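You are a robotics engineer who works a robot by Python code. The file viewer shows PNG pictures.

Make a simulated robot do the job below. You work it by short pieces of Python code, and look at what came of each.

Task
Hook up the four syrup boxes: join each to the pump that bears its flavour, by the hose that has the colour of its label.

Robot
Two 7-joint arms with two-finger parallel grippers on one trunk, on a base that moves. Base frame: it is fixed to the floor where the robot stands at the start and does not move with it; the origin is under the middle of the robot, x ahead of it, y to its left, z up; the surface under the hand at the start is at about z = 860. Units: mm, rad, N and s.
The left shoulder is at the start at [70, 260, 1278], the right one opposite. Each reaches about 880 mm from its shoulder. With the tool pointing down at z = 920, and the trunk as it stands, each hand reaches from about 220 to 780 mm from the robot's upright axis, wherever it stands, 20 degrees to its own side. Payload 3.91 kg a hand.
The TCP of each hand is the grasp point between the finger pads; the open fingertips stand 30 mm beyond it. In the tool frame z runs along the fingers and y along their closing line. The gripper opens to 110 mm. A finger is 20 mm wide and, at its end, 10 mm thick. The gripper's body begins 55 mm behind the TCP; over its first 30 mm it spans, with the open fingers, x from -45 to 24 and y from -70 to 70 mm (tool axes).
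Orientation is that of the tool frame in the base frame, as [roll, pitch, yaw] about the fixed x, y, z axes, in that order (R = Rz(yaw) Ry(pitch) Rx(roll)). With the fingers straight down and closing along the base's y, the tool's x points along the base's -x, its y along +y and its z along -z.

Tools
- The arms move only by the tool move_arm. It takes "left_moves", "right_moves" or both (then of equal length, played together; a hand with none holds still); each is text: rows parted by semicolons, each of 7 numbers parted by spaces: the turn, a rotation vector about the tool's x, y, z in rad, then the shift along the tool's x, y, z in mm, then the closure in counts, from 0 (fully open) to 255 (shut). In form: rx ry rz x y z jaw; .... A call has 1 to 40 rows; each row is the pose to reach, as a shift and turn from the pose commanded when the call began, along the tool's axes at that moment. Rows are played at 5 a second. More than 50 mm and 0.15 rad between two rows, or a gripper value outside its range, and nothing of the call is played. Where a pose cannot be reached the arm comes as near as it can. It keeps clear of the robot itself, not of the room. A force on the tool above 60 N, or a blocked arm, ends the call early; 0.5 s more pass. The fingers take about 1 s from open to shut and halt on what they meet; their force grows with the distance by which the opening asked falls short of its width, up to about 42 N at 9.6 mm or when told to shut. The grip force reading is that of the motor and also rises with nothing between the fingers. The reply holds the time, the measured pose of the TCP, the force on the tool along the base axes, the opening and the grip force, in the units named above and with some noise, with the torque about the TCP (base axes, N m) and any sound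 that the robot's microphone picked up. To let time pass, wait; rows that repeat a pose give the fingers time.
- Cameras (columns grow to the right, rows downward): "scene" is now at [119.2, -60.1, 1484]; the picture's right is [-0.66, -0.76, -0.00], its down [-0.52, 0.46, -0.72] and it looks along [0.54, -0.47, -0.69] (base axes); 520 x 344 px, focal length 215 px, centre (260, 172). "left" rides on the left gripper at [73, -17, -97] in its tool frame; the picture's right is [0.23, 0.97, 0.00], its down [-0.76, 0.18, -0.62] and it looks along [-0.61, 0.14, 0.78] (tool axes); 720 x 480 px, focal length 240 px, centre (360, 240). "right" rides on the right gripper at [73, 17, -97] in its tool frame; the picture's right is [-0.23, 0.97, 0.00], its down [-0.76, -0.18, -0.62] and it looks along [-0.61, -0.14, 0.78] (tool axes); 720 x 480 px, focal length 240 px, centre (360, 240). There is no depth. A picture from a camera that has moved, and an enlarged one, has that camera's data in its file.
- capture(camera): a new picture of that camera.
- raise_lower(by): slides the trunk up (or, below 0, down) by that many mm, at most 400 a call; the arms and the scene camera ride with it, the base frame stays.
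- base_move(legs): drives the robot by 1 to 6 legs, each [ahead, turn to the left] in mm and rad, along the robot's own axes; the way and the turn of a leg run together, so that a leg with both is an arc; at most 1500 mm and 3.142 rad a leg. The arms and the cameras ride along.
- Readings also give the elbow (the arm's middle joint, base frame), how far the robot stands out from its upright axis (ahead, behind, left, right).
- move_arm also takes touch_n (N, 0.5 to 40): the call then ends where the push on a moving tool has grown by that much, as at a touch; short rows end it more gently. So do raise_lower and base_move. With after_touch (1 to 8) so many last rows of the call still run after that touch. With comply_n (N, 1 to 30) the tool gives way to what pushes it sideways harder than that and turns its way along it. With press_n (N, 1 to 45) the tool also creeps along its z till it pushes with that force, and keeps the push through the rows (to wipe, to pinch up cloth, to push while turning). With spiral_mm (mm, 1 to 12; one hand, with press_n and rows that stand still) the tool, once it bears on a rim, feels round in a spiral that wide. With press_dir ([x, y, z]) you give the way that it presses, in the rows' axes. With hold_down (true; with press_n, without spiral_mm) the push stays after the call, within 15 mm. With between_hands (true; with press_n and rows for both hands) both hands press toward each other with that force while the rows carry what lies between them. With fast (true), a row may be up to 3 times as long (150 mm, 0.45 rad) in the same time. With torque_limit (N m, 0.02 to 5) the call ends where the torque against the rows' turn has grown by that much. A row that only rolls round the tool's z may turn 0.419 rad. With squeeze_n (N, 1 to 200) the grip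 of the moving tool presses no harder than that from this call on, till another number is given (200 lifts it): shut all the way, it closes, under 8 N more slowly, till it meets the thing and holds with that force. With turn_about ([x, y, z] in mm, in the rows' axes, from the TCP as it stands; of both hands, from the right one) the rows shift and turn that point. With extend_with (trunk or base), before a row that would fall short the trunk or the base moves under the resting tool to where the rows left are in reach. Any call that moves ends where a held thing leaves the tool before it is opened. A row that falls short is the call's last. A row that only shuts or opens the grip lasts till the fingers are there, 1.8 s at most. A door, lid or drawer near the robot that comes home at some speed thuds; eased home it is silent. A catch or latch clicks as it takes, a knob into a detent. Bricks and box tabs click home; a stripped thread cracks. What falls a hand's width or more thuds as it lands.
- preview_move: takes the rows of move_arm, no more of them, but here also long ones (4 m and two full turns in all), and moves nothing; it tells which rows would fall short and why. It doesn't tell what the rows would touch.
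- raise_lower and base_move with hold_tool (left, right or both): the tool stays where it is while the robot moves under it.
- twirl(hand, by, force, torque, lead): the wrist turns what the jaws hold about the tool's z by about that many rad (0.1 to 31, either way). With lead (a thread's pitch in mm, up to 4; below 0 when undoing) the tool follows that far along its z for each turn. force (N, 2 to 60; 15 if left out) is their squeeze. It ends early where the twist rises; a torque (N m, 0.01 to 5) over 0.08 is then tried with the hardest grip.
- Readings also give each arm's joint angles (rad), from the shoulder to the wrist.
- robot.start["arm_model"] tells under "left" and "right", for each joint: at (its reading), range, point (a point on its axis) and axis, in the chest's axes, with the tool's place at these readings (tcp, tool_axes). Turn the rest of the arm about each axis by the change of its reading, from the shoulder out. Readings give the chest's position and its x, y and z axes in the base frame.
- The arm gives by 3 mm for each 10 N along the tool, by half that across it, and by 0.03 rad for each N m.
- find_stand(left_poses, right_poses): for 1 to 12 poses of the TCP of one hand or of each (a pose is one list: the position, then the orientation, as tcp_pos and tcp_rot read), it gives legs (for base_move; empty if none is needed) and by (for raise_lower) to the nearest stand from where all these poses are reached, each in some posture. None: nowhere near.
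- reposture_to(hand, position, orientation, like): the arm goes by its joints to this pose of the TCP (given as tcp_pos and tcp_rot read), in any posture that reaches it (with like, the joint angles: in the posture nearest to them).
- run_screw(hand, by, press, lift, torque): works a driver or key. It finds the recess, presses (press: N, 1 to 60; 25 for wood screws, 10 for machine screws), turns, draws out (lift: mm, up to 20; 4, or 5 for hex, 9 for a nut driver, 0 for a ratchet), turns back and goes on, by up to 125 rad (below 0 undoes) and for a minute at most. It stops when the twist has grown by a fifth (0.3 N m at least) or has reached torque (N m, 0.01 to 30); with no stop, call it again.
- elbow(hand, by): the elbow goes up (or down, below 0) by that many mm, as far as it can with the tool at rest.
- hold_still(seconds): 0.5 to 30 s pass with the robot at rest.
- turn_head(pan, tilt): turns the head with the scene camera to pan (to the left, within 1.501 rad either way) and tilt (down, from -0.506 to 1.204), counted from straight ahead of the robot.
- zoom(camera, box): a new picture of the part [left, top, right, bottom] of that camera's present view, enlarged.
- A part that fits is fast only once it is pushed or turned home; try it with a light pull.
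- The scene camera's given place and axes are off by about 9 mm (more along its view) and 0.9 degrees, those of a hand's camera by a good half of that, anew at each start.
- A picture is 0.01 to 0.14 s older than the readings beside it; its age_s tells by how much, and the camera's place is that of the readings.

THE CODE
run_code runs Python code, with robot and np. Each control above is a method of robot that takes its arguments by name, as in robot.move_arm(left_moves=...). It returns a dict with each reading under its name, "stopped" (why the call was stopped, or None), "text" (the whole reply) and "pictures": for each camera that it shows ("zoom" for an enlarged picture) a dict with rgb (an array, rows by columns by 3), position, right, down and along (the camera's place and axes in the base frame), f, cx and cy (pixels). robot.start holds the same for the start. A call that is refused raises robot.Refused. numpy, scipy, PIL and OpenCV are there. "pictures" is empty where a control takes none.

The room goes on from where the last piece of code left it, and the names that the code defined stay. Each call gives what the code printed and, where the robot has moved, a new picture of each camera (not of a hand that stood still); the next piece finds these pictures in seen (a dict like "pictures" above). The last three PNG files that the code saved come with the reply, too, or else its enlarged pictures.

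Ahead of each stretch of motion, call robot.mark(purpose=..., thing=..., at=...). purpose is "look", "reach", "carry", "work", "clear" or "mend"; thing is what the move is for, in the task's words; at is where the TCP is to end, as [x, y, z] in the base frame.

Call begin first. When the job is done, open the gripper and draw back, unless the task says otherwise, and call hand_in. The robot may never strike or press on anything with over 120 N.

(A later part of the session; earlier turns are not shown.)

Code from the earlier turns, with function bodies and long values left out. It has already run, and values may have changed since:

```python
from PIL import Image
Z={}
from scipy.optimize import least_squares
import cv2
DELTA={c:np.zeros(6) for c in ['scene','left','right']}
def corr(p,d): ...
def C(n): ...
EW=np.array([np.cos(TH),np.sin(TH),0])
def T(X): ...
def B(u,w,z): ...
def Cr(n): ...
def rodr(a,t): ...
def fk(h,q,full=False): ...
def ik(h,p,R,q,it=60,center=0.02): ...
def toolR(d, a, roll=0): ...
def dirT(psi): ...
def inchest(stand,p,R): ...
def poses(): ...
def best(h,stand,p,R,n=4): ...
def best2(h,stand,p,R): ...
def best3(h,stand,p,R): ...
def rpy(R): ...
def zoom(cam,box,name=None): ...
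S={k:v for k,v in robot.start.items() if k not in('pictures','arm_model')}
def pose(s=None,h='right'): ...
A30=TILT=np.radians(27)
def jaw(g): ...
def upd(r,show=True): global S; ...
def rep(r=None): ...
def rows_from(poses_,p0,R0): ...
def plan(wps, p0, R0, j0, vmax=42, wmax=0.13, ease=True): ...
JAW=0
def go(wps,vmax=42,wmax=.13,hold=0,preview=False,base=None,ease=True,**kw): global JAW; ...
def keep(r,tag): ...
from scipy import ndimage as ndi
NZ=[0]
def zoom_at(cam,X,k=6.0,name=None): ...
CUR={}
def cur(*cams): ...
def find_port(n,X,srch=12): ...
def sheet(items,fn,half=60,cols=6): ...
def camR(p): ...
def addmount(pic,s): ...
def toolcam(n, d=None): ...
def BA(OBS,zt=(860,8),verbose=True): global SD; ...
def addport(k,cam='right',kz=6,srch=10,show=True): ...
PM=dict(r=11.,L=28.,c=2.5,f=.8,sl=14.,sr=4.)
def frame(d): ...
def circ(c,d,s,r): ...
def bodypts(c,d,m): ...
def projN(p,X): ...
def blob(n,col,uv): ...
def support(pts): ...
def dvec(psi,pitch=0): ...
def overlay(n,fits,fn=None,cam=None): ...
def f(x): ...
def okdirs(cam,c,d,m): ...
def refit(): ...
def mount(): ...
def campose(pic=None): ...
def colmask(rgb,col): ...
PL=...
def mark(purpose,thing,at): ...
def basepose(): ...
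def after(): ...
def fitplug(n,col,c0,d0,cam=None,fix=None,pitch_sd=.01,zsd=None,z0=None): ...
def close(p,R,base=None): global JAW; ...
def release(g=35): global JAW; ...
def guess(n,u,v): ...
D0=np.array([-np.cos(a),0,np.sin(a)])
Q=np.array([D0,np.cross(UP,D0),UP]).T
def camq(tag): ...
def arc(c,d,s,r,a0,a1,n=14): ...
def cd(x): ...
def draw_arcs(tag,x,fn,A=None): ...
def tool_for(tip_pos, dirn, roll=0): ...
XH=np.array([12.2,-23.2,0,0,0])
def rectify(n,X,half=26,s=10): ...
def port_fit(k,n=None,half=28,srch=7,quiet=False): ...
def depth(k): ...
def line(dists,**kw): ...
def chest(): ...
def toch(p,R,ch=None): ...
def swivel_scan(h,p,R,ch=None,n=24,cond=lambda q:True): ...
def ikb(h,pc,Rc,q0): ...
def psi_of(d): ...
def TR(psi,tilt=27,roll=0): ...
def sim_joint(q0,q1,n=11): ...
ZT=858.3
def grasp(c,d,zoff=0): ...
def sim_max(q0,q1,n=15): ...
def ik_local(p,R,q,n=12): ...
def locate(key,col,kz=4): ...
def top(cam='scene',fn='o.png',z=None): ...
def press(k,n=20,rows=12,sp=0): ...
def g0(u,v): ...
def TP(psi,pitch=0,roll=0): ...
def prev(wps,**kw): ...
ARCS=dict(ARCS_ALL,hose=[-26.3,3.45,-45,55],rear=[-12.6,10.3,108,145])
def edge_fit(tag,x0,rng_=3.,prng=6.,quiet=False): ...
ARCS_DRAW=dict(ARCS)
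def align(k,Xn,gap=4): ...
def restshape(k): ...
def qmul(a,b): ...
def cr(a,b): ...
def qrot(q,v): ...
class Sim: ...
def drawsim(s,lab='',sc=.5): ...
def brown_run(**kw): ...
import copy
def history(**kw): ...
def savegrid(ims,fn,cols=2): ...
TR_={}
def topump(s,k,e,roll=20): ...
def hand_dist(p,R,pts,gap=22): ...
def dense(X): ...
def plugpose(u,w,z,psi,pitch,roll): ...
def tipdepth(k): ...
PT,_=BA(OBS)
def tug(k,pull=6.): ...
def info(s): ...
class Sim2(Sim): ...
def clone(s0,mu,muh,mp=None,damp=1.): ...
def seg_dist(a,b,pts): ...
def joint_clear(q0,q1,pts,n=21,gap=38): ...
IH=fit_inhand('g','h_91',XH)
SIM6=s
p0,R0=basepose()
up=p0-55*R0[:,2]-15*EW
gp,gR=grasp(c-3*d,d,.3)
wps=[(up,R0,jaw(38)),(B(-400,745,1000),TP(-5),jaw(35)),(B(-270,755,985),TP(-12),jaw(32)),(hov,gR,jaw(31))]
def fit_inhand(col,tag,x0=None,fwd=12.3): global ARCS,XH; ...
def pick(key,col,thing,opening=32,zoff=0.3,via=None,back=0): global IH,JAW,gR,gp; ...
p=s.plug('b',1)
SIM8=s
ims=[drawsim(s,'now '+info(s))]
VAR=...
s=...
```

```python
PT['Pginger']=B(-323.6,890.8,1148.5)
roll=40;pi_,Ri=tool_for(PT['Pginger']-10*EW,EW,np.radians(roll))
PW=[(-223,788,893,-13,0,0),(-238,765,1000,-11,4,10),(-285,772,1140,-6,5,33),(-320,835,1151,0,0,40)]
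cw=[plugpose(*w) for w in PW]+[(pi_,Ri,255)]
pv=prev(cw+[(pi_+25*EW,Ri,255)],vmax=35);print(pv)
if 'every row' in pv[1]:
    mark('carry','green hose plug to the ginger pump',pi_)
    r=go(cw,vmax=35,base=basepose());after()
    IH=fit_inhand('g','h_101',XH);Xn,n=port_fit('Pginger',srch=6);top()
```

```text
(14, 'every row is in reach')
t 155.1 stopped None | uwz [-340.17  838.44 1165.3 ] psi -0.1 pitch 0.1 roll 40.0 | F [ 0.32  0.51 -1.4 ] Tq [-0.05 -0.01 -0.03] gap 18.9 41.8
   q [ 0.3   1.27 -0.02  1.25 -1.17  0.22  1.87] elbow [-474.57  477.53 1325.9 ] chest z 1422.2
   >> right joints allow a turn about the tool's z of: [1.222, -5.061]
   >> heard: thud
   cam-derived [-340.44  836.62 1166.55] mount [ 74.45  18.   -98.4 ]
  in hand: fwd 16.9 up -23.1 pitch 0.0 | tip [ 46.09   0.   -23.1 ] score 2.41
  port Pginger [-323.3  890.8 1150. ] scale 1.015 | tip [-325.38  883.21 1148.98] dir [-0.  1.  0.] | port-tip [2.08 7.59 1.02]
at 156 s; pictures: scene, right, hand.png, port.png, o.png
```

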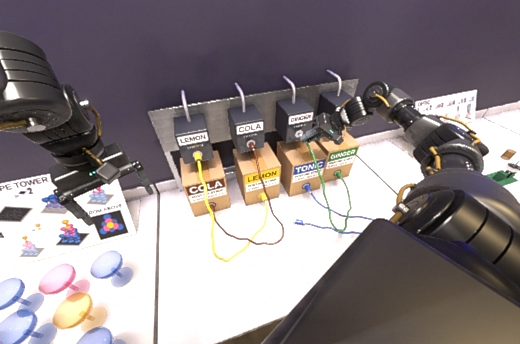

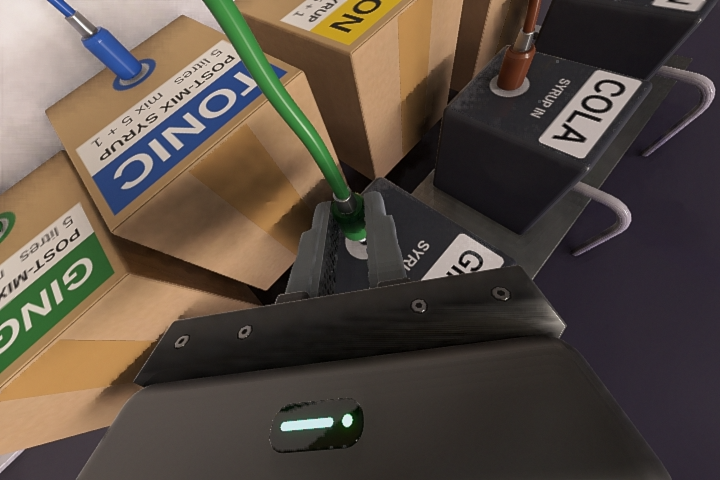

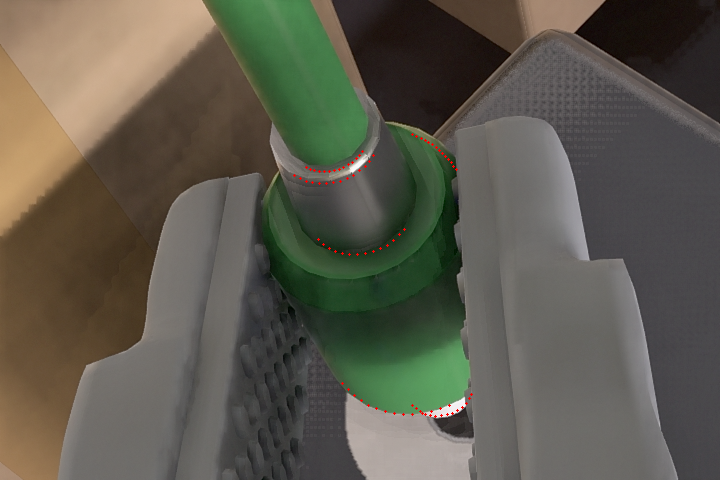

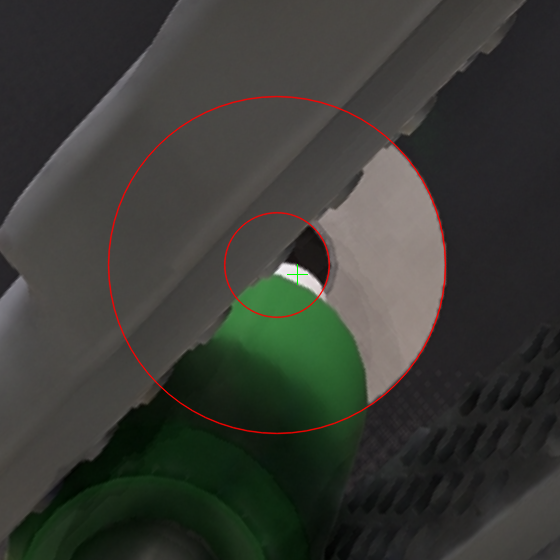

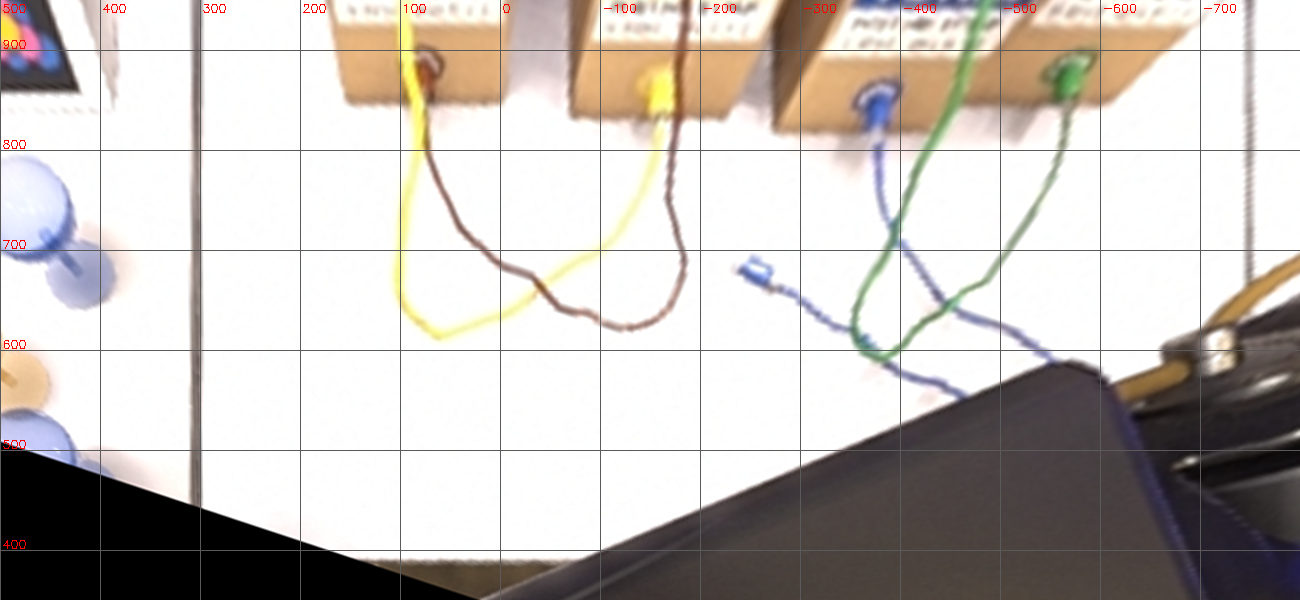

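```python
zoom('scene',[275,190,365,250],'s_19');Image.fromarray(Z['s_19']['rgb']).resize((1040,688),Image.LANCZOS).save('b.png')
mark('work','green hose plug into the ginger pump',tool_for(Xn+15*EW,EW,np.radians(roll))[0])
align('Pginger',Xn,5);Xn,n=port_fit('Pginger',srch=4)
cp,cR=campose();e=T(Xn-(cp+cR@(IH[0]+29.2*IH[1])))
def tug(k,pull=6.):
    f0=T(S['right_force'])[1];dist=(abs(min(f0,0))+pull)/2.0+.6;n=max(2,int(np.ceil(dist/2.2)))
    r=line([-dist*(i+1)/n for i in range(n)]+[-dist]*2);depth(k);print('   mean force uwz',T(r['right_mean force']))
    NZ[0]+=1;tag='h_%d'%NZ[0];zoom('right',[288,172,408,252],tag);draw_arcs(tag,XH,'hand.png');return r
if np.hypot(e[0],e[2])<1.2:
    r=press('Pginger',20,12)
    if 'snap' in r['text']: r=tug('Pginger')
```

```text
t 158.3 stopped None | uwz [-338.28  841.66 1166.7 ] psi -0.1 pitch 0.1 roll 40.0 | F [0.35 0.07 0.2 ] Tq [-0.05  0.    0.  ] gap 18.9 41.7
   q [ 0.34  1.27 -0.04  1.25 -1.18  0.21  1.87] elbow [-468.02  484.87 1326.1 ] chest z 1422.1
   >> right joints allow a turn about the tool's z of: [1.222, -5.061]
   cam-derived [-338.32  840.54 1166.52] mount [ 74.41  17.17 -96.96]
  port Pginger [-324.5  890.8 1148.7] scale 1.010 | tip [-323.58  886.83 1148.97] dir [-0.  1.  0.] | port-tip [-0.92  3.97 -0.27]
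t 161.2 stopped None | uwz [-338.56  859.88 1167.3 ] psi 0.3 pitch -0.6 roll 39.9 | F [ -1.83 -10.83  -1.1 ] Tq [ 0.18 -0.03  0.12] gap 18.9 42.3
   q [ 0.59  1.23 -0.23  1.07 -1.25  0.19  1.76] elbow [-447.87  509.93 1326.7 ] chest z 1423.1
   >> left_mean force: [-0.04, -0.21, 0.08]
   >> right_mean force: [-9.0, 2.05, -0.68]
   >> right joints allow a turn about the tool's z of: [1.396, -5.061]
   >> heard: snap
   cam-derived [-339.6   859.3  1167.75] mount [ 73.27  16.52 -97.89]
   tip - port (u,w,z) [-0.88 14.33  1.1 ]
t 162.7 stopped None | uwz [-337.28  859.56 1167.7 ] psi -0.3 pitch 0.3 roll 40.1 | F [-1.66  5.36  1.4 ] Tq [-0.2  -0.07 -0.14] gap 18.9 41.9
   q [ 0.5   1.24 -0.16  1.14 -1.21  0.2   1.8 ] elbow [-458.32  502.06 1322.5 ] chest z 1423.4
   >> left_mean force: [0.48, -0.47, 0.21]
   >> right_mean force: [3.91, -3.17, 0.37]
   >> right joints allow a turn about the tool's z of: [1.222, -5.061]
   cam-derived [-338.64  859.38 1166.83] mount [ 73.29  15.46 -96.97]
   tip - port (u,w,z) [-0.4  14.86  0.95]
   mean force uwz [-1.41  4.83  0.37]
at 163 s; pictures: scene, right, b.png, port.png, hand.png
```

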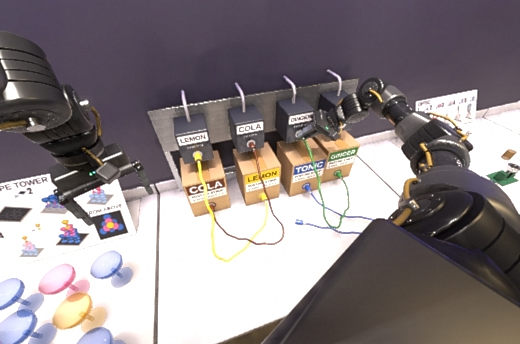

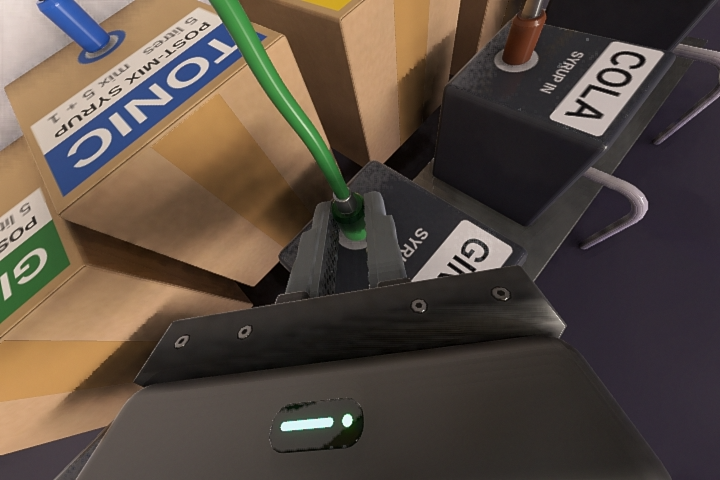

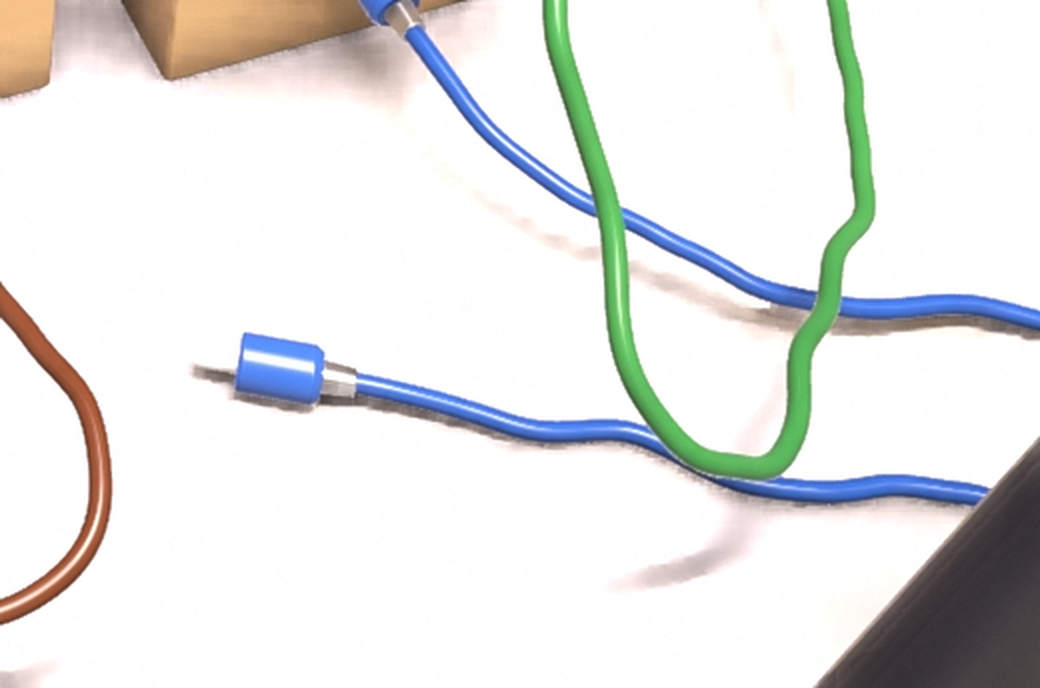

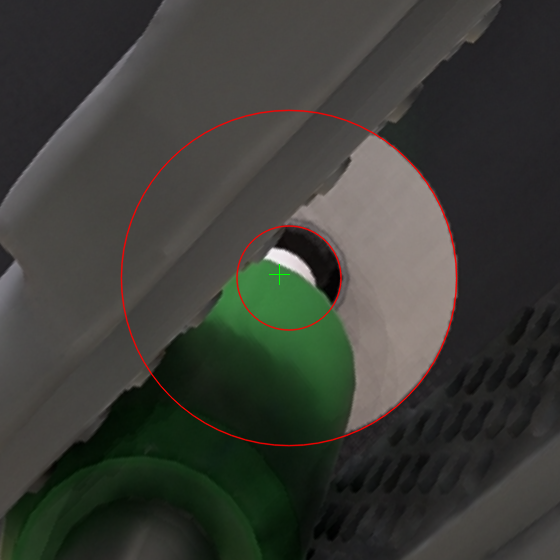

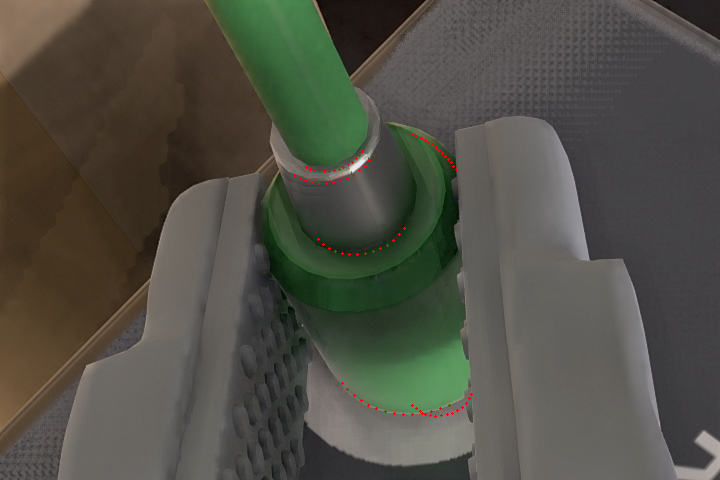

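```python
cur('scene');zoom('scene',[275,190,365,250],'s_20');c,d=fitplug('s_20','b',B(-249,672,869.3),dirT(np.radians(56)),zsd=.05,z0=869.3);PL['b1']=(c,d)
s=copy.deepcopy(TR_['c']);p=s.plug('b',1);u,w,_=T(c)
s.move('b',1,[(-230,520,872,90,0,0),(-330,480,872,90,0,0)],speed=.2);s.run(.5);s.move('b',1,[(u,w,869.5,psi_of(d),0,0)],speed=.15);s.run(.5);SIM9=s
zoom('scene',[270,110,400,250],'s_21');im=cv2.resize(Z['s_21']['rgb'],(1040,688))
for k,col in(('g',(255,0,0)),('b',(255,0,255))): cv2.polylines(im,[(projN(C('s_21'),dense(s.uwz(k)))*2).astype('i4')],False,col,1,cv2.LINE_AA)
Image.fromarray(im).save('b.png');print(s.uwz('g')[10:].round().tolist())
LOOPS=np.vstack([dense(s.uwz(k)) for k in'ryg'])
p0,R0=basepose();up=p0-55*R0[:,2]-20*EW;gp,gR=grasp(c,d,.3);hov=gp+[0,0,50]-5*d+B(12,-17,0)
wps=[(up,R0,jaw(38)),(B(-340,690,1190),TP(22,0,22),jaw(36)),(B(-265,605,1070),TP(48,0,3),jaw(34)),(B(-238,620,975),gR,jaw(33)),(hov,gR,jaw(33))]
ps=plan(wps+[(gp,gR,0)],p0,R0,0);print([hand_dist(p,R,LOOPS,33) for p,R,_ in ps]);print(prev(wps+[(gp,gR,jaw(33))]))
IH0=IH;IH=(Q@np.array([12.3,0,-22.6]),D0);ims=[drawsim(s,'now')]
for roll in(0,20):
    pi_,Ri=tool_for(PT['Ptonic']-9*EW,EW,np.radians(roll))
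    PW=[(-240,640,905,60,0,0),(-262,570,960,68,0,0),(-350,590,1130,42,12,roll*.4),(-480,720,1195,12,10,roll*.8),(-521,835,1153,0,0,roll)]
    cw=[plugpose(*w) for w in PW]+[(pi_,Ri,255),(pi_+25*EW,Ri,255)]
    print(roll,prev([(gp+[0,0,200]+B(0,-60,0),gR,0),(gp,gR,jaw(31))]+cw,vmax=48,wmax=.14),[hand_dist(p,R,LOOPS)[1] for p,R,_ in plan(cw,gp,gR,0)])
    s2=copy.deepcopy(s);s2.move('b',1,PW+[(-524,875,1149,0,0,roll)],speed=.18);s2.run(.5);ims.append(drawsim(s2,'roll %d'%roll))
savegrid(ims,'a.png')
```

```text
fit s_20 [-253.22  675.4   869.3 ] [59.36 -0.03] rms 1.38
[[-404.0, 642.0, 891.0], [-381.0, 636.0, 885.0], [-359.0, 628.0, 877.0], [-337.0, 625.0, 867.0], [-315.0, 635.0, 862.0], [-298.0, 653.0, 864.0], [-288.0, 672.0, 878.0], [-289.0, 687.0, 899.0], [-300.0, 695.0, 920.0], [-309.0, 704.0, 943.0], [-307.0, 715.0, 966.0], [-307.0, 726.0, 990.0], [-317.0, 736.0, 1012.0], [-319.0, 747.0, 1034.0], [-315.0, 759.0, 1057.0], [-316.0, 773.0, 1079.0], [-319.0, 789.0, 1099.0], [-322.0, 806.0, 1119.0], [-324.0, 825.0, 1136.0], [-323.0, 848.0, 1149.0], [-323.0, 890.0, 1149.0]]
[('fing', 11), ('fing', 47), ('fing', 59), ('fing', 71), ('fing', 84), ('fing', 96), ('fing', 103), ('fing', 107), ('fing', 111), ('fing', 112), ('fing', 102), ('fing', 85), ('fing', 54), ('fing', 28), ('fing', 3), ('fing', 0)]
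(16, 'every row is in reach')
0 (30, 'every row is in reach') [13, 43, 76, 105, 121, 132, 145, 160, 174, 183, 182, 177, 173, 168, 165, 169, 158, 154]
20 (30, 'every row is in reach') [13, 43, 76, 106, 121, 132, 144, 158, 172, 180, 184, 181, 178, 173, 169, 168, 173, 173]
at 163 s; pictures: scene, b.png, a.png
```

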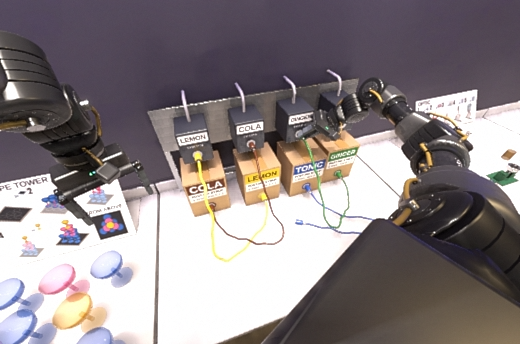

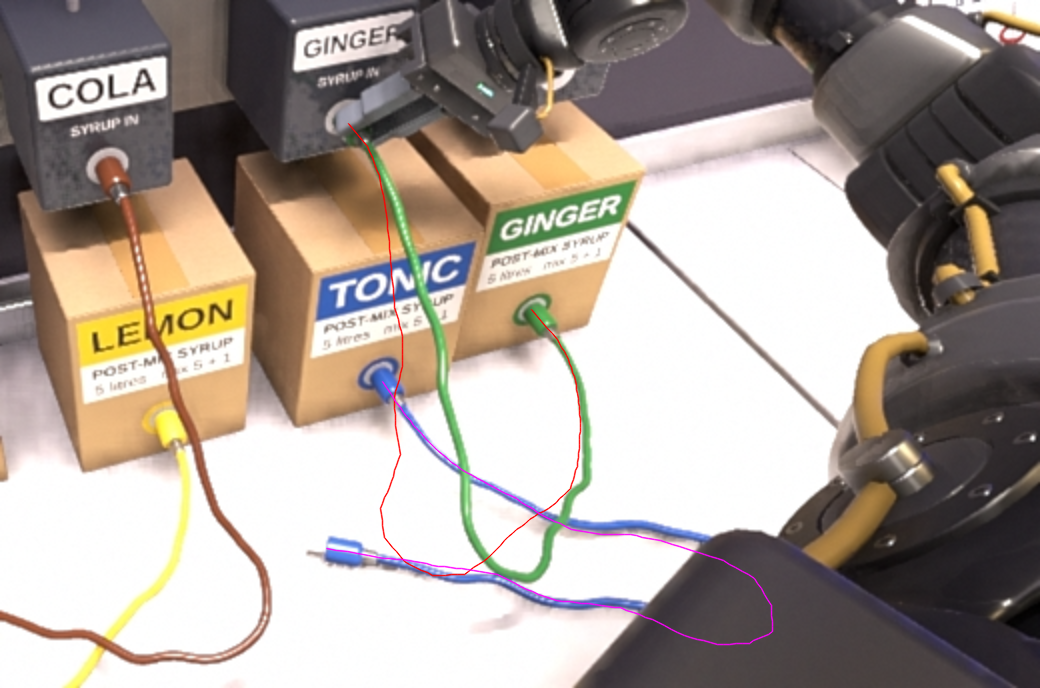

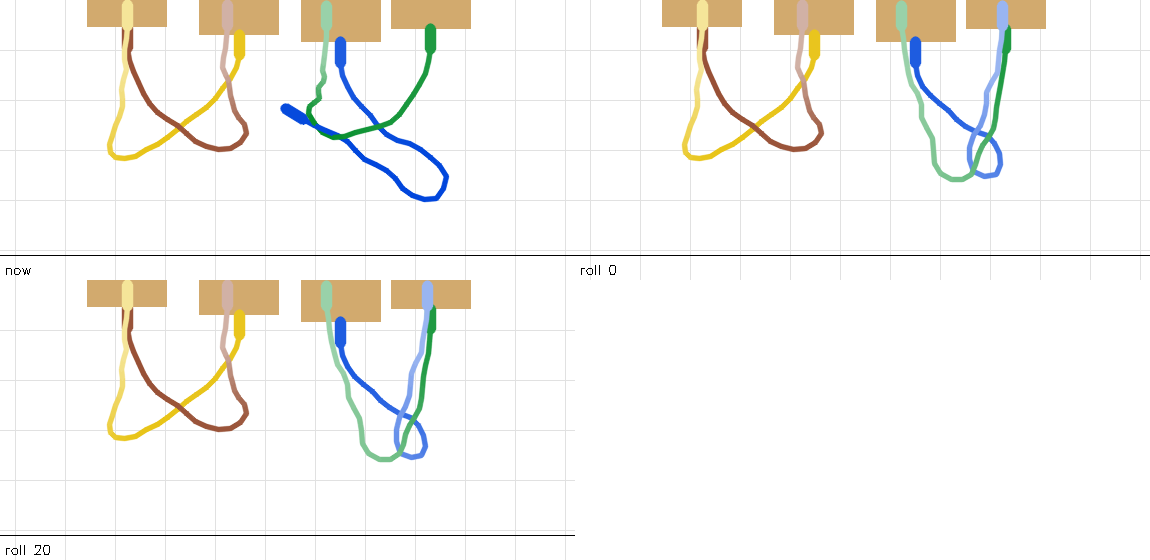

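```python
print(pose())
print(wps)
print(PL, PT)
top()
```

```text
(array([ 662.3, -643.4, 1167.7]), array([[-0.7 ,  0.3 ,  0.65],
       [ 0.62,  0.71,  0.35],
       [-0.35,  0.64, -0.68]]))
[(array([ 607.63, -656.11, 1204.19]), array([[-0.7 ,  0.3 ,  0.65],
       [ 0.62,  0.71,  0.35],
       [-0.35,  0.64, -0.68]]), 166.9090909090909), (array([ 504.87, -580.35, 1190.  ]), array([[-0.89,  0.01,  0.46],
       [ 0.18,  0.93,  0.33],
       [-0.42,  0.37, -0.83]]), 171.54545454545453), (array([ 455.48, -478.31, 1070.  ]), array([[-0.82, -0.43,  0.39],
       [-0.36,  0.9 ,  0.24],
       [-0.45,  0.05, -0.89]]), 176.1818181818182), (array([ 479.76, -459.21,  975.  ]), array([[-0.72, -0.6 ,  0.36],
       [-0.53,  0.8 ,  0.27],
       [-0.45,  0.  , -0.89]]), 178.5), (array([ 500.52, -486.99,  941.8 ]), array([[-0.72, -0.6 ,  0.36],
       [-0.53,  0.8 ,  0.27],
       [-0.45,  0.  , -0.89]]), 178.5)]
{'y1': (array([ 685.12, -403.31,  869.3 ]), array([ 1.  , -0.06,  0.  ])), 'y2': (array([ 542.12, -718.25,  869.3 ]), array([0.87, 0.49, 0.  ])), 'b1': (array([ 524.96, -494.67,  869.3 ]), array([ 0.8,  0.6, -0. ])), 'b2': (array([ 395.55, -511.24,  867.93]), array([ 0.28,  0.96, -0.  ])), 'g1': (array([ 375.89, -351.85,  869.3 ]), array([-0.14, -0.99,  0.  ])), 'g2': (array([ 662.6 , -526.08,  869.3 ]), array([ 0.8 , -0.59,  0.  ])), 'br1': (array([ 531.45, -385.54,  869.3 ]), array([ 0.07, -1.  ,  0.  ])), 'br2': (array([ 600.07, -403.93,  869.3 ]), array([-0.67, -0.74,  0.  ]))} {'T_colaL': array([ 842.87, -184.51,  858.47]), 'T_colaR': array([ 781.91, -330.57,  858.41]), 'T_lemonL': array([ 741.2 , -385.67,  858.48]), 'T_tonicL': array([ 649.76, -567.88,  858.45]), 'tonicTop': array([ 649.57, -567.37, 1056.78]), 'T_gingerR': array([ 544.23, -891.46,  858.37]), 'P_br1':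 array([ 546.31, -356.15,  869.19]), 'P_br2': array([ 600.02, -403.73,  869.37]), 'P_g1': array([ 375.22, -351.22,  869.01]), 'P_g2': array([ 445.58, -367.31,  868.87]), 'P_b1': array([ 358.51, -472.43,  869.09]), 'P_b2': array([ 386.21, -476.16,  869.5 ]), 'P_y1': array([ 498.59, -539.3 ,  869.28]), 'P_y2': array([ 535.15, -557.56,  869.24]), 'Bcola': array([ 810.03, -257.06,  908.57]), 'Blemon': array([ 708.97, -458.01,  908.67]), 'Btonic': array([ 617.24, -639.95,  908.88]), 'Bginger': array([ 572.84, -816.26,  909.51]), 'Plemon': array([ 852.47, -274.63, 1147.77]), 'Pcola': array([ 774.21, -459.13, 1148.07]), 'Pginger': array([ 696.4 , -642.86, 1148.5 ]), 'Ptonic': array([ 618.09, -826.97, 1149.03])}
at 163 s; pictures: o.png
```

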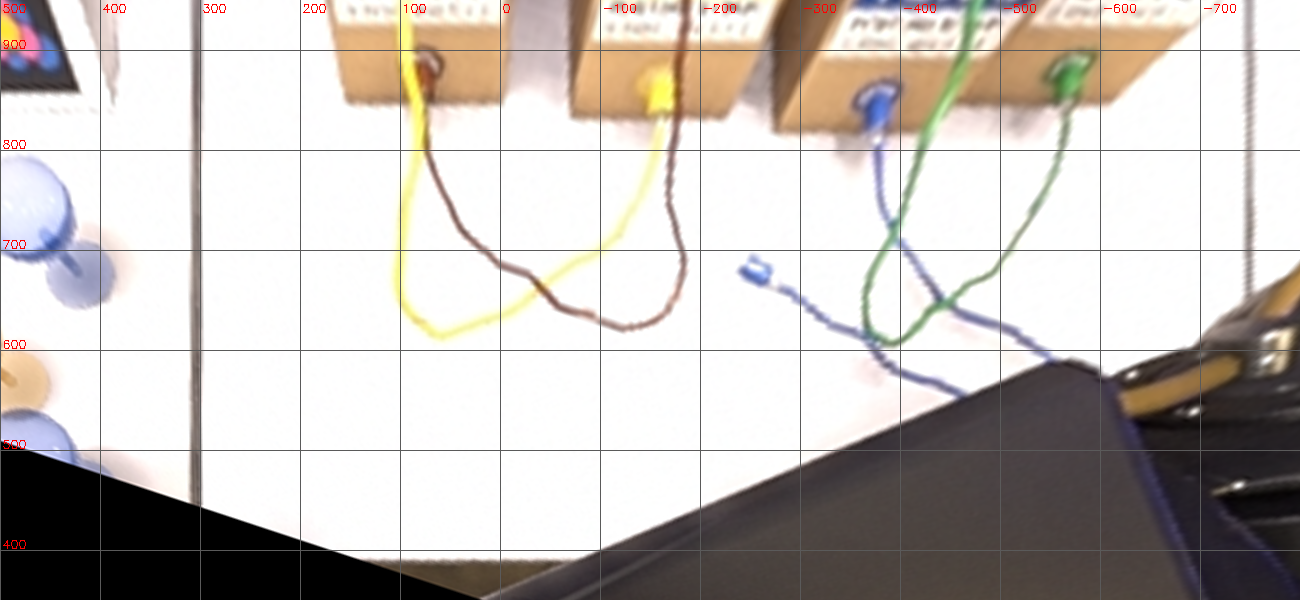

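```python
mark('clear','green hose plug',up)
r=release(38)
print(r['text'][-400:])
mark('reach','blue hose plug',hov)
r=go(wps,vmax=42,base=basepose());after()
print(r['text'])
locate('b1','b')
```

```text
t 164.2 stopped None | uwz [-338.92  860.04 1168.2 ] psi -0.4 pitch 0.6 roll 40.2 | F [ 0.56  0.31 -0.3 ] Tq [-0.02 -0.   -0.02] gap 38.1 0.0
   q [ 0.51  1.24 -0.17  1.13 -1.21  0.2   1.8 ] elbow [-458.89  501.75 1327.3 ] chest z 1421.4
   >> left_mean force: [0.02, -0.34, 0.35]
   >> right_mean force: [0.23, -0.33, -0.12]
   >> right joints allow a turn about the tool's z of: [1.222, -5.061]
211, 0.197, 1.801]
right_elbow: [285.3, -617.2, 1327.3]
right joints allow a turn about the tool's z of: [1.222, -5.061]
trunk travel left (down, up): [-933.0, 7.0]
robot x, y, heading: [124.8, 0.5, 0.004]
stands out: [580.0, 284.0, 326.0, 784.0]
chest position: [125.2, 0.2, 1421.4]
chest axes: [[1.0, 0.0018, 0.0001], [-0.0018, 1.0, 0.0001], [-0.0001, -0.0001, 1.0]]
head pan, tilt: [-0.714, 0.768]
t 167.8 stopped None | uwz [-256.76  645.05  945.3 ] psi 59.6 pitch -0.2 roll 0.5 | F [ 0.28 -0.12  0.4 ] Tq [-0.03 -0.06 -0.04] gap 34.1 0.0
   q [-0.27  1.13 -0.1   1.77 -0.86 -0.21  0.87] elbow [-483.82  401.17 1255.8 ] chest z 1421.4
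   >> right joints allow a turn about the tool's z of: [2.269, -4.014]
   cam-derived [-255.78  645.75  944.57] mount [ 72.45  17.16 -95.49]
t: 167.8
left_tcp_pos: [658.4, -12.8, 1296.1]
left_tcp_rot: [-3.142, 0.0, -3.141]
left_force: [0.1, 0.3, 0.2]
left_torque: [0.0, -0.05, -0.02]
left_finger_gap: 110.1
left_finger_force: 0.1
left_joint angles: [2.262, -0.175, -2.285, 1.471, -0.773, 0.752, -3.007]
left_elbow: [490.0, 174.8, 1640.6]
right_tcp_pos: [495.6, -486.2, 945.3]
right_tcp_rot: [3.131, 0.468, -2.503]
right_force: [0.0, 0.3, 0.4]
right_torque: [-0.07, 0.0, -0.04]
right_finger_gap: 34.1
right_finger_force: 0.0
right_joint angles: [-0.272, 1.126, -0.105, 1.77, -0.86, -0.211, 0.871]
right_elbow: [182.9, -601.3, 1255.8]
right joints allow a turn about the tool's z of: [2.269, -4.014]
trunk travel left (down, up): [-933.0, 7.0]
robot x, y, heading: [124.9, 0.5, 0.004]
stands out: [580.0, 284.0, 326.0, 675.0]
chest position: [125.4, 0.3, 1421.4]
chest axes: [[1.0, 0.002, -0.0001], [-0.002, 1.0, 0.0001], [0.0001, -0.0001, 1.0]]
head pan, tilt: [-0.714, 0.768]
  fit z83 [-213.85  712.7   829.51] [37.77 -0.04] rms 9.87
   b1 [-244.62  679.25  869.3 ] 37.76906405391987
at 168 s; pictures: scene, right, c.png
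```

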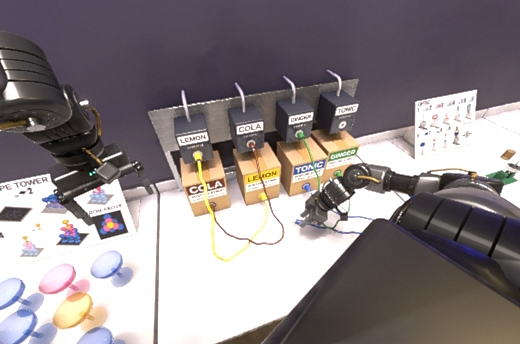

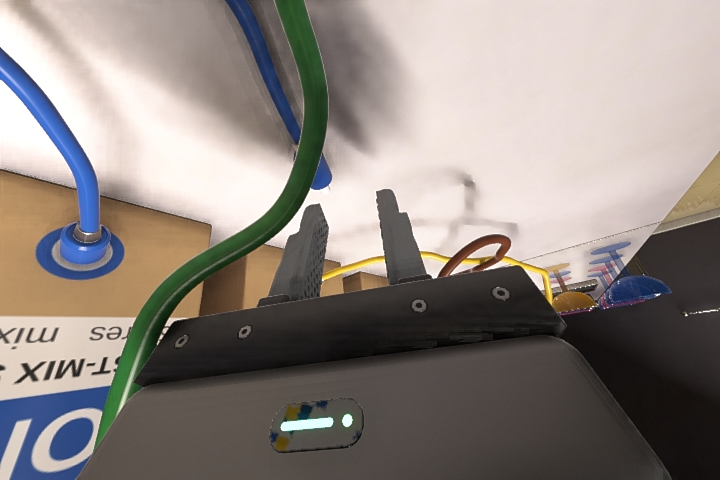

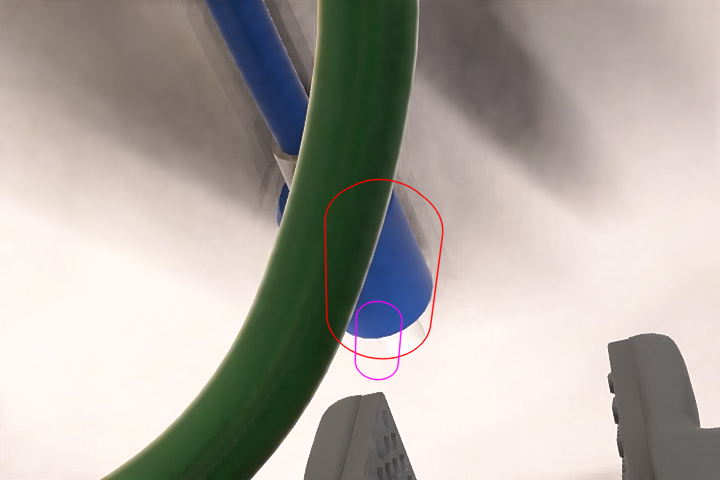

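```python
zoom('scene',[270,150,390,250],'s_a')
zoom('right',[260,90,380,210],'r_a')
```

```text
at 168 s; pictures: 494_zoom.png, 495_zoom.png
```

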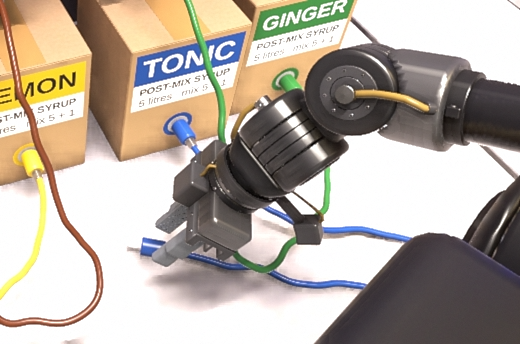

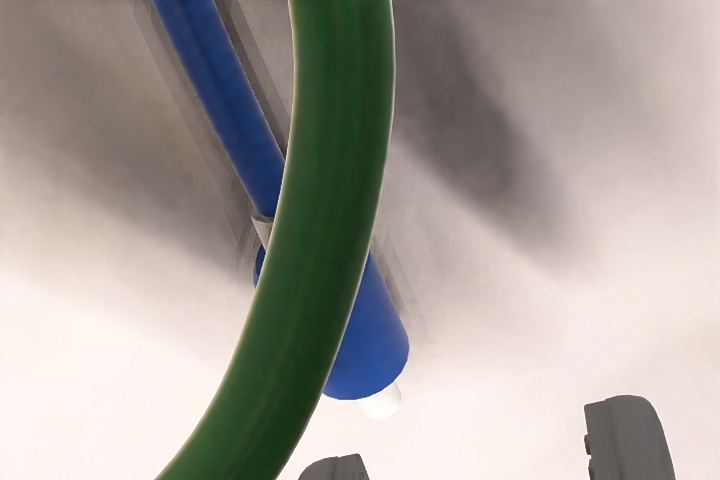

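```python
print(PM)
n='r_a';cam=C(n);im=Z[n]['rgb'].astype(int)
blue=(im[...,2]>im[...,0]+35)&(im[...,2]>im[...,1]+20)
green=(im[...,1]>im[...,0]+15)&(im[...,1]>im[...,2]+15)
blue[:235]=False
gd=ndi.binary_dilation(ndi.binary_opening(green,iterations=2),iterations=7)
blue=ndi.binary_opening(blue,iterations=1)
edge=blue&~ndi.binary_erosion(blue)&~gd
ys,xs=np.nonzero(edge);E=np.c_[xs+.5,ys+.5];print(len(E))
def hull_d(x):
    P=projN(cam,bodypts(B(x[0],x[1],ZT+11),dvec(x[2],0),PM)).astype('f4');h=cv2.convexHull(P)
    return np.array([cv2.pointPolygonTest(h,(float(a),float(b)),True) for a,b in E])-.5
s=least_squares(hull_d,[-253,675,np.radians(70)],loss='soft_l1',diff_step=None,x_scale=[1,1,.03],jac=lambda x:np.array([(hull_d(x+h)-hull_d(x-h))/(2*np.abs(h).max()) for h in np.diag([.1,.1,.004])]).T)
print(s.x[:2],np.degrees(s.x[2]),np.sqrt(np.mean(s.fun**2)))
c=B(s.x[0],s.x[1],ZT+11);d=dvec(s.x[2],0)
overlay('r_a',[(c,d)],'c.png')
o=overlay('s_a',[(c,d)]);Image.fromarray(o[190:310,90:270]).resize((900,600),Image.LANCZOS).save('c2.png')
```

```text
{'r': 10.8, 'L': 30.0, 'c': 2.6, 'f': 0.9, 'sl': 15.0, 'sr': 4.75}
282
[-252.16  677.86] 58.741658636652254 10.634880038699576
at 168 s; pictures: c.png, c2.png
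```

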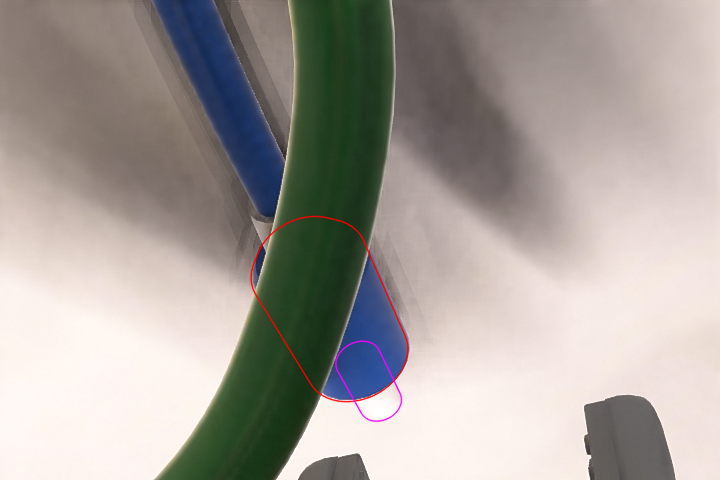

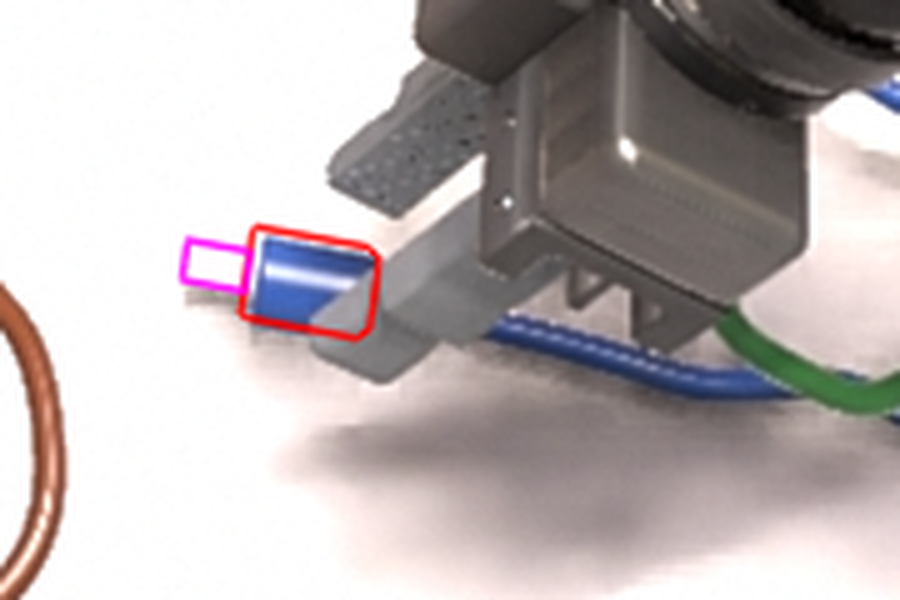

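```python
PL['b1']=(c,d)
camR=corr(CUR['right'],DELTA['right']) if 'right' in CUR else None
im=CUR['right']['rgb'].astype(int)
g=(im[...,1]>im[...,0]+12)&(im[...,1]>im[...,2]+12);g=ndi.binary_fill_holes(ndi.binary_closing(g,iterations=3))
lab,nl=ndi.label(g);g=lab==(np.bincount(lab.ravel())[1:].argmax()+1)
dt=ndi.distance_transform_edt(g)
def rayv(cam,u,v):
    r=cam['along']+(u-cam['cx'])/cam['f']*np.array(cam['right'])+(v-cam['cy'])/cam['f']*np.array(cam['down']);return r/np.linalg.norm(r)
yy,xx=np.nonzero(g&~ndi.binary_erosion(g));ER=np.array([rayv(camR,x+.5,y+.5) for x,y in zip(xx,yy) if 3<y<470])
# blue hose radius from the known lying hose
pts=[]
for y in list(range(15,400,20)):
    x=dt[y].argmax();r=rayv(camR,x+.5,y+.5);ang=np.arccos(np.clip(ER@r,-1,1)).min()
    pts.append(camR['position']+r*4/np.sin(ang+.002))
pts=np.array(pts);p0,R0=campose();gp,gR=grasp(c,d,.3)
for q in pts: print(T(q).round(0),'tool now',((q-p0)@R0).round(0),'at grasp',((q-gp)@gR).round(0))
print(hand_dist(p0,R0,pts,34),hand_dist(gp,gR,pts,34))
```

```text
Traceback (most recent call last):
  File "code112", line 15, in <module>
    pts=np.array(pts);p0,R0=campose();gp,gR=grasp(c,d,.3)
                            ~~~~~~~^^
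  File "code25", line 16, in campose
    pic=pic or CUR['right'];t,Rm=mount();R=camR(pic)@Rm.T;return np.array(pic['position'])-R@t,R
                                           ~~~~^^^^^
TypeError: 'dict' object is not callable
at 168 s; pictures: none, as the robot has not moved
```

```python
import linecache
L=linecache.getlines('code20');i=[k for k,l in enumerate(L) if l.startswith('def camR')][0];j=i+1
while L[j].startswith(' '): j+=1
src=''.join(L[i:j]);print(src);exec(src)
# make sure no other helper was shadowed
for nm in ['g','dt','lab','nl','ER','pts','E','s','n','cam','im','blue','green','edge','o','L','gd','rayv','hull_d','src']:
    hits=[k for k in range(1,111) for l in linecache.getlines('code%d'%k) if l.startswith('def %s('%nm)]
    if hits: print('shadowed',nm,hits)
p0,R0=campose();gp,gR=grasp(c,d,.3);print(T(p0),T(gp))
for q in pts: print(T(q).round(0),'tool now',((q-p0)@R0).round(0),'at grasp',((q-gp)@gR).round(0))
print(hand_dist(p0,R0,pts,34),hand_dist(gp,gR,pts,34))
```

```text
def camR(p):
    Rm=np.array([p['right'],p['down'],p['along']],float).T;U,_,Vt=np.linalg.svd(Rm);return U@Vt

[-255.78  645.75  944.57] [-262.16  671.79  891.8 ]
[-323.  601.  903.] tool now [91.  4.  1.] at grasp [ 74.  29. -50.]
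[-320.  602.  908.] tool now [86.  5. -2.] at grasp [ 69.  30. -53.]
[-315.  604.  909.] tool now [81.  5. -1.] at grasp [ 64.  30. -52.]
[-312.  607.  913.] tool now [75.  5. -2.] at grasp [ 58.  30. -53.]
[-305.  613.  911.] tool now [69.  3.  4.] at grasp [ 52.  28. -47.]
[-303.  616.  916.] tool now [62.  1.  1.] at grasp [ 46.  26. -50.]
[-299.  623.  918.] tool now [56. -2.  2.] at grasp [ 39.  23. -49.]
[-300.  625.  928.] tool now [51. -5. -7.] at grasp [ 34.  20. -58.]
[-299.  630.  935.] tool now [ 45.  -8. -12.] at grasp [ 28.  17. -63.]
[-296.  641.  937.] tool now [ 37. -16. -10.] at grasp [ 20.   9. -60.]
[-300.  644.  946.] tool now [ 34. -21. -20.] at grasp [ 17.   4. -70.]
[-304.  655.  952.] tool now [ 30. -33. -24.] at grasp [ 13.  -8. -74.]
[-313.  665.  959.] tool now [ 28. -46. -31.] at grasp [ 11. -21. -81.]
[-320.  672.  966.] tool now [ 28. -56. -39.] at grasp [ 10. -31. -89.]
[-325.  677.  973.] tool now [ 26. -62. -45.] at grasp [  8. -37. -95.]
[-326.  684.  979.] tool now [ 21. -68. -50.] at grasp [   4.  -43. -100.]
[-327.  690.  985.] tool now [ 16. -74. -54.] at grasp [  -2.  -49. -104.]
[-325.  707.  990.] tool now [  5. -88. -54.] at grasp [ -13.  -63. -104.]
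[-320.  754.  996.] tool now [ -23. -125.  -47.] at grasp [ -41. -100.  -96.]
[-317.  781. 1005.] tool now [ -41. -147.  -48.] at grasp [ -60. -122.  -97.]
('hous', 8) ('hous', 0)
at 168 s; pictures: none, as the robot has not moved
```

```python
pick('b1','b','blue hose plug',33)
print(IH,XH)
```

```text
t 169.6 stopped None | uwz [-263.46  671.49  891.9 ] psi 58.6 pitch -0.4 roll -0.2 | F [ 0.41 -0.06  1.3 ] Tq [ 0.02 -0.08  0.09] gap 19.0 42.2
   q [-0.12  1.01 -0.22  1.52 -0.84 -0.2   0.7 ] elbow [-454.69  411.41 1213.6 ] chest z 1421.4
   >> right joints allow a turn about the tool's z of: [2.618, -4.014]
   cam-derived [-262.66  672.52  891.55] mount [ 72.27  16.85 -95.83]
   target [-262.16  671.79  891.8 ]
  in hand: fwd 13.0 up -22.1 pitch 0.0 | tip [ 42.16   0.   -22.1 ] score 2.48
(array([-1.51,  0.  , 25.57]), array([-0.89,  0.  ,  0.45])) [ 12.96 -22.1    0.     0.     0.  ]
at 170 s; pictures: scene, right, hand.png
```

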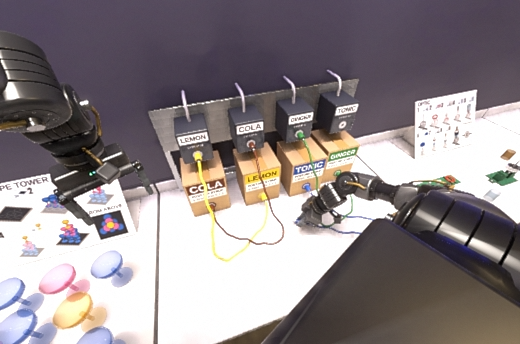

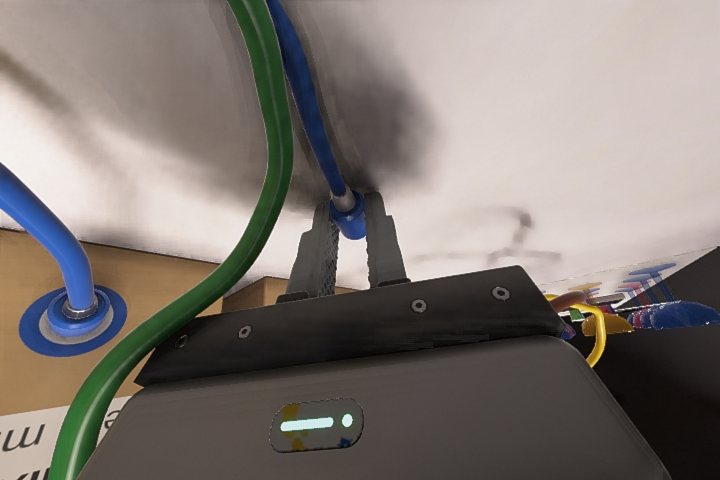

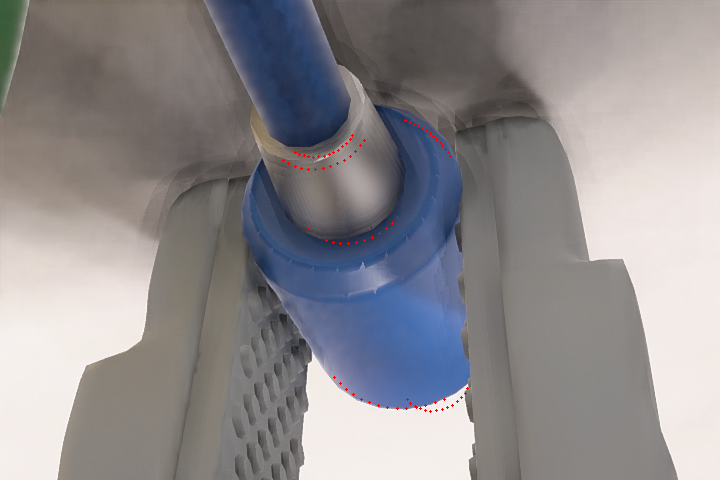

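```python
for roll in (0,20):
    PW=[(-240,640,905,60,0,0),(-262,565,965,68,0,0),(-350,580,1135,42,12,roll*.4),(-480,715,1195,12,10,roll*.8),(-521,835,1153,0,0,roll)]
    pi_,Ri=tool_for(PT['Ptonic']-9*EW,EW,np.radians(roll))
    cw=[plugpose(*w) for w in PW]+[(pi_,Ri,255)]
    print(roll,T(pi_));prev(cw,vmax=42)
zoom('scene',[280,70,380,170],'s_b')
zoom('scene',[270,160,390,250],'s_c')
```

```text
0 [-523.67  838.61 1171.13]
20 [-531.23  838.61 1169.8 ]
at 170 s; pictures: scene, 504_zoom.png, 505_zoom.png
```

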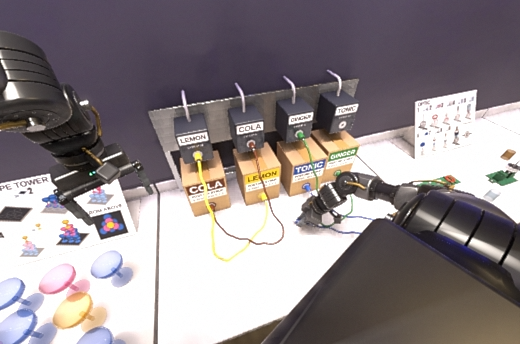

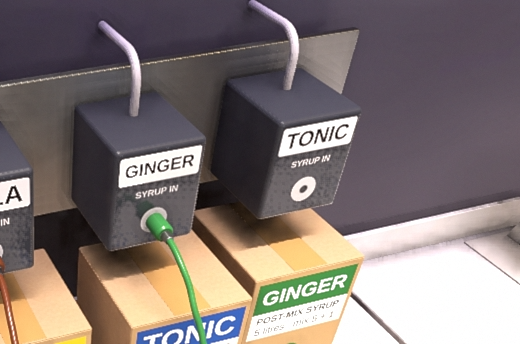

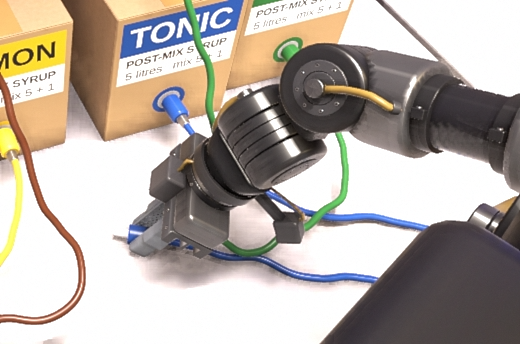

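```python
GREEN=np.array([B(*q) for q in [(-324,860,1148),(-324,820,1135),(-324,780,1090),(-328,745,1030),(-332,700,975),(-325,650,925),(-315,615,895),(-345,595,885),(-385,600,885),(-430,640,885),(-490,690,890),(-525,780,905)]])
GREEN=np.vstack([np.linspace(a,b,8) for a,b in zip(GREEN[:-1],GREEN[1:])])
for roll in (0,20):
    PW=[(-240,640,905,60,0,0),(-262,565,965,68,0,0),(-350,580,1135,42,12,roll*.4),(-480,715,1195,12,10,roll*.8),(-521,835,1153,0,0,roll)]
    pi_,Ri=tool_for(PT['Ptonic']-9*EW,EW,np.radians(roll))
    cw=[plugpose(*w) for w in PW]+[(pi_,Ri,255)]
    print(roll,prev(cw,vmax=42))
    ps=plan(cw,*pose(),255,42)
    print([hand_dist(p,R,GREEN) for p,R,_ in ps])
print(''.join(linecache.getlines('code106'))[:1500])
```

```text
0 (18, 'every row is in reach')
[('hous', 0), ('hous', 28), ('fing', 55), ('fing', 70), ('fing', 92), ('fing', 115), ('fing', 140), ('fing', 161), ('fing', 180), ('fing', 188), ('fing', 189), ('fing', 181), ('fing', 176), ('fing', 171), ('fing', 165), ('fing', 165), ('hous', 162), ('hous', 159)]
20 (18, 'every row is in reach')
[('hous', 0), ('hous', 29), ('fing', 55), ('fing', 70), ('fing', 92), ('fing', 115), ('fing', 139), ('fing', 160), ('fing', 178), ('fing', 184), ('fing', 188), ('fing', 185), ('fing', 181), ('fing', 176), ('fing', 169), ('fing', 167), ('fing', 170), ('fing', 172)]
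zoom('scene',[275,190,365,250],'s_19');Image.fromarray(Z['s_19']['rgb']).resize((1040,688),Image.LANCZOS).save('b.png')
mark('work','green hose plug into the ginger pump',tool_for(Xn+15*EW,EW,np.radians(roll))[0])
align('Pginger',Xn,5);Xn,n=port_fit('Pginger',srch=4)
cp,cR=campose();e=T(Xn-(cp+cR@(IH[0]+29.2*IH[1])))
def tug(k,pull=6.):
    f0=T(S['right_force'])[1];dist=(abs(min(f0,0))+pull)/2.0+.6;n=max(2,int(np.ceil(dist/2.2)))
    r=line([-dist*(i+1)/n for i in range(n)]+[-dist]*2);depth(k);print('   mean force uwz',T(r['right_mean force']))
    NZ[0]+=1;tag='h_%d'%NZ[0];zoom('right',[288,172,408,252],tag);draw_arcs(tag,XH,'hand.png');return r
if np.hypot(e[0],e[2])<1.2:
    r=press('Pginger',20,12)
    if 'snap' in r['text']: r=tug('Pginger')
at 170 s; pictures: scene
```

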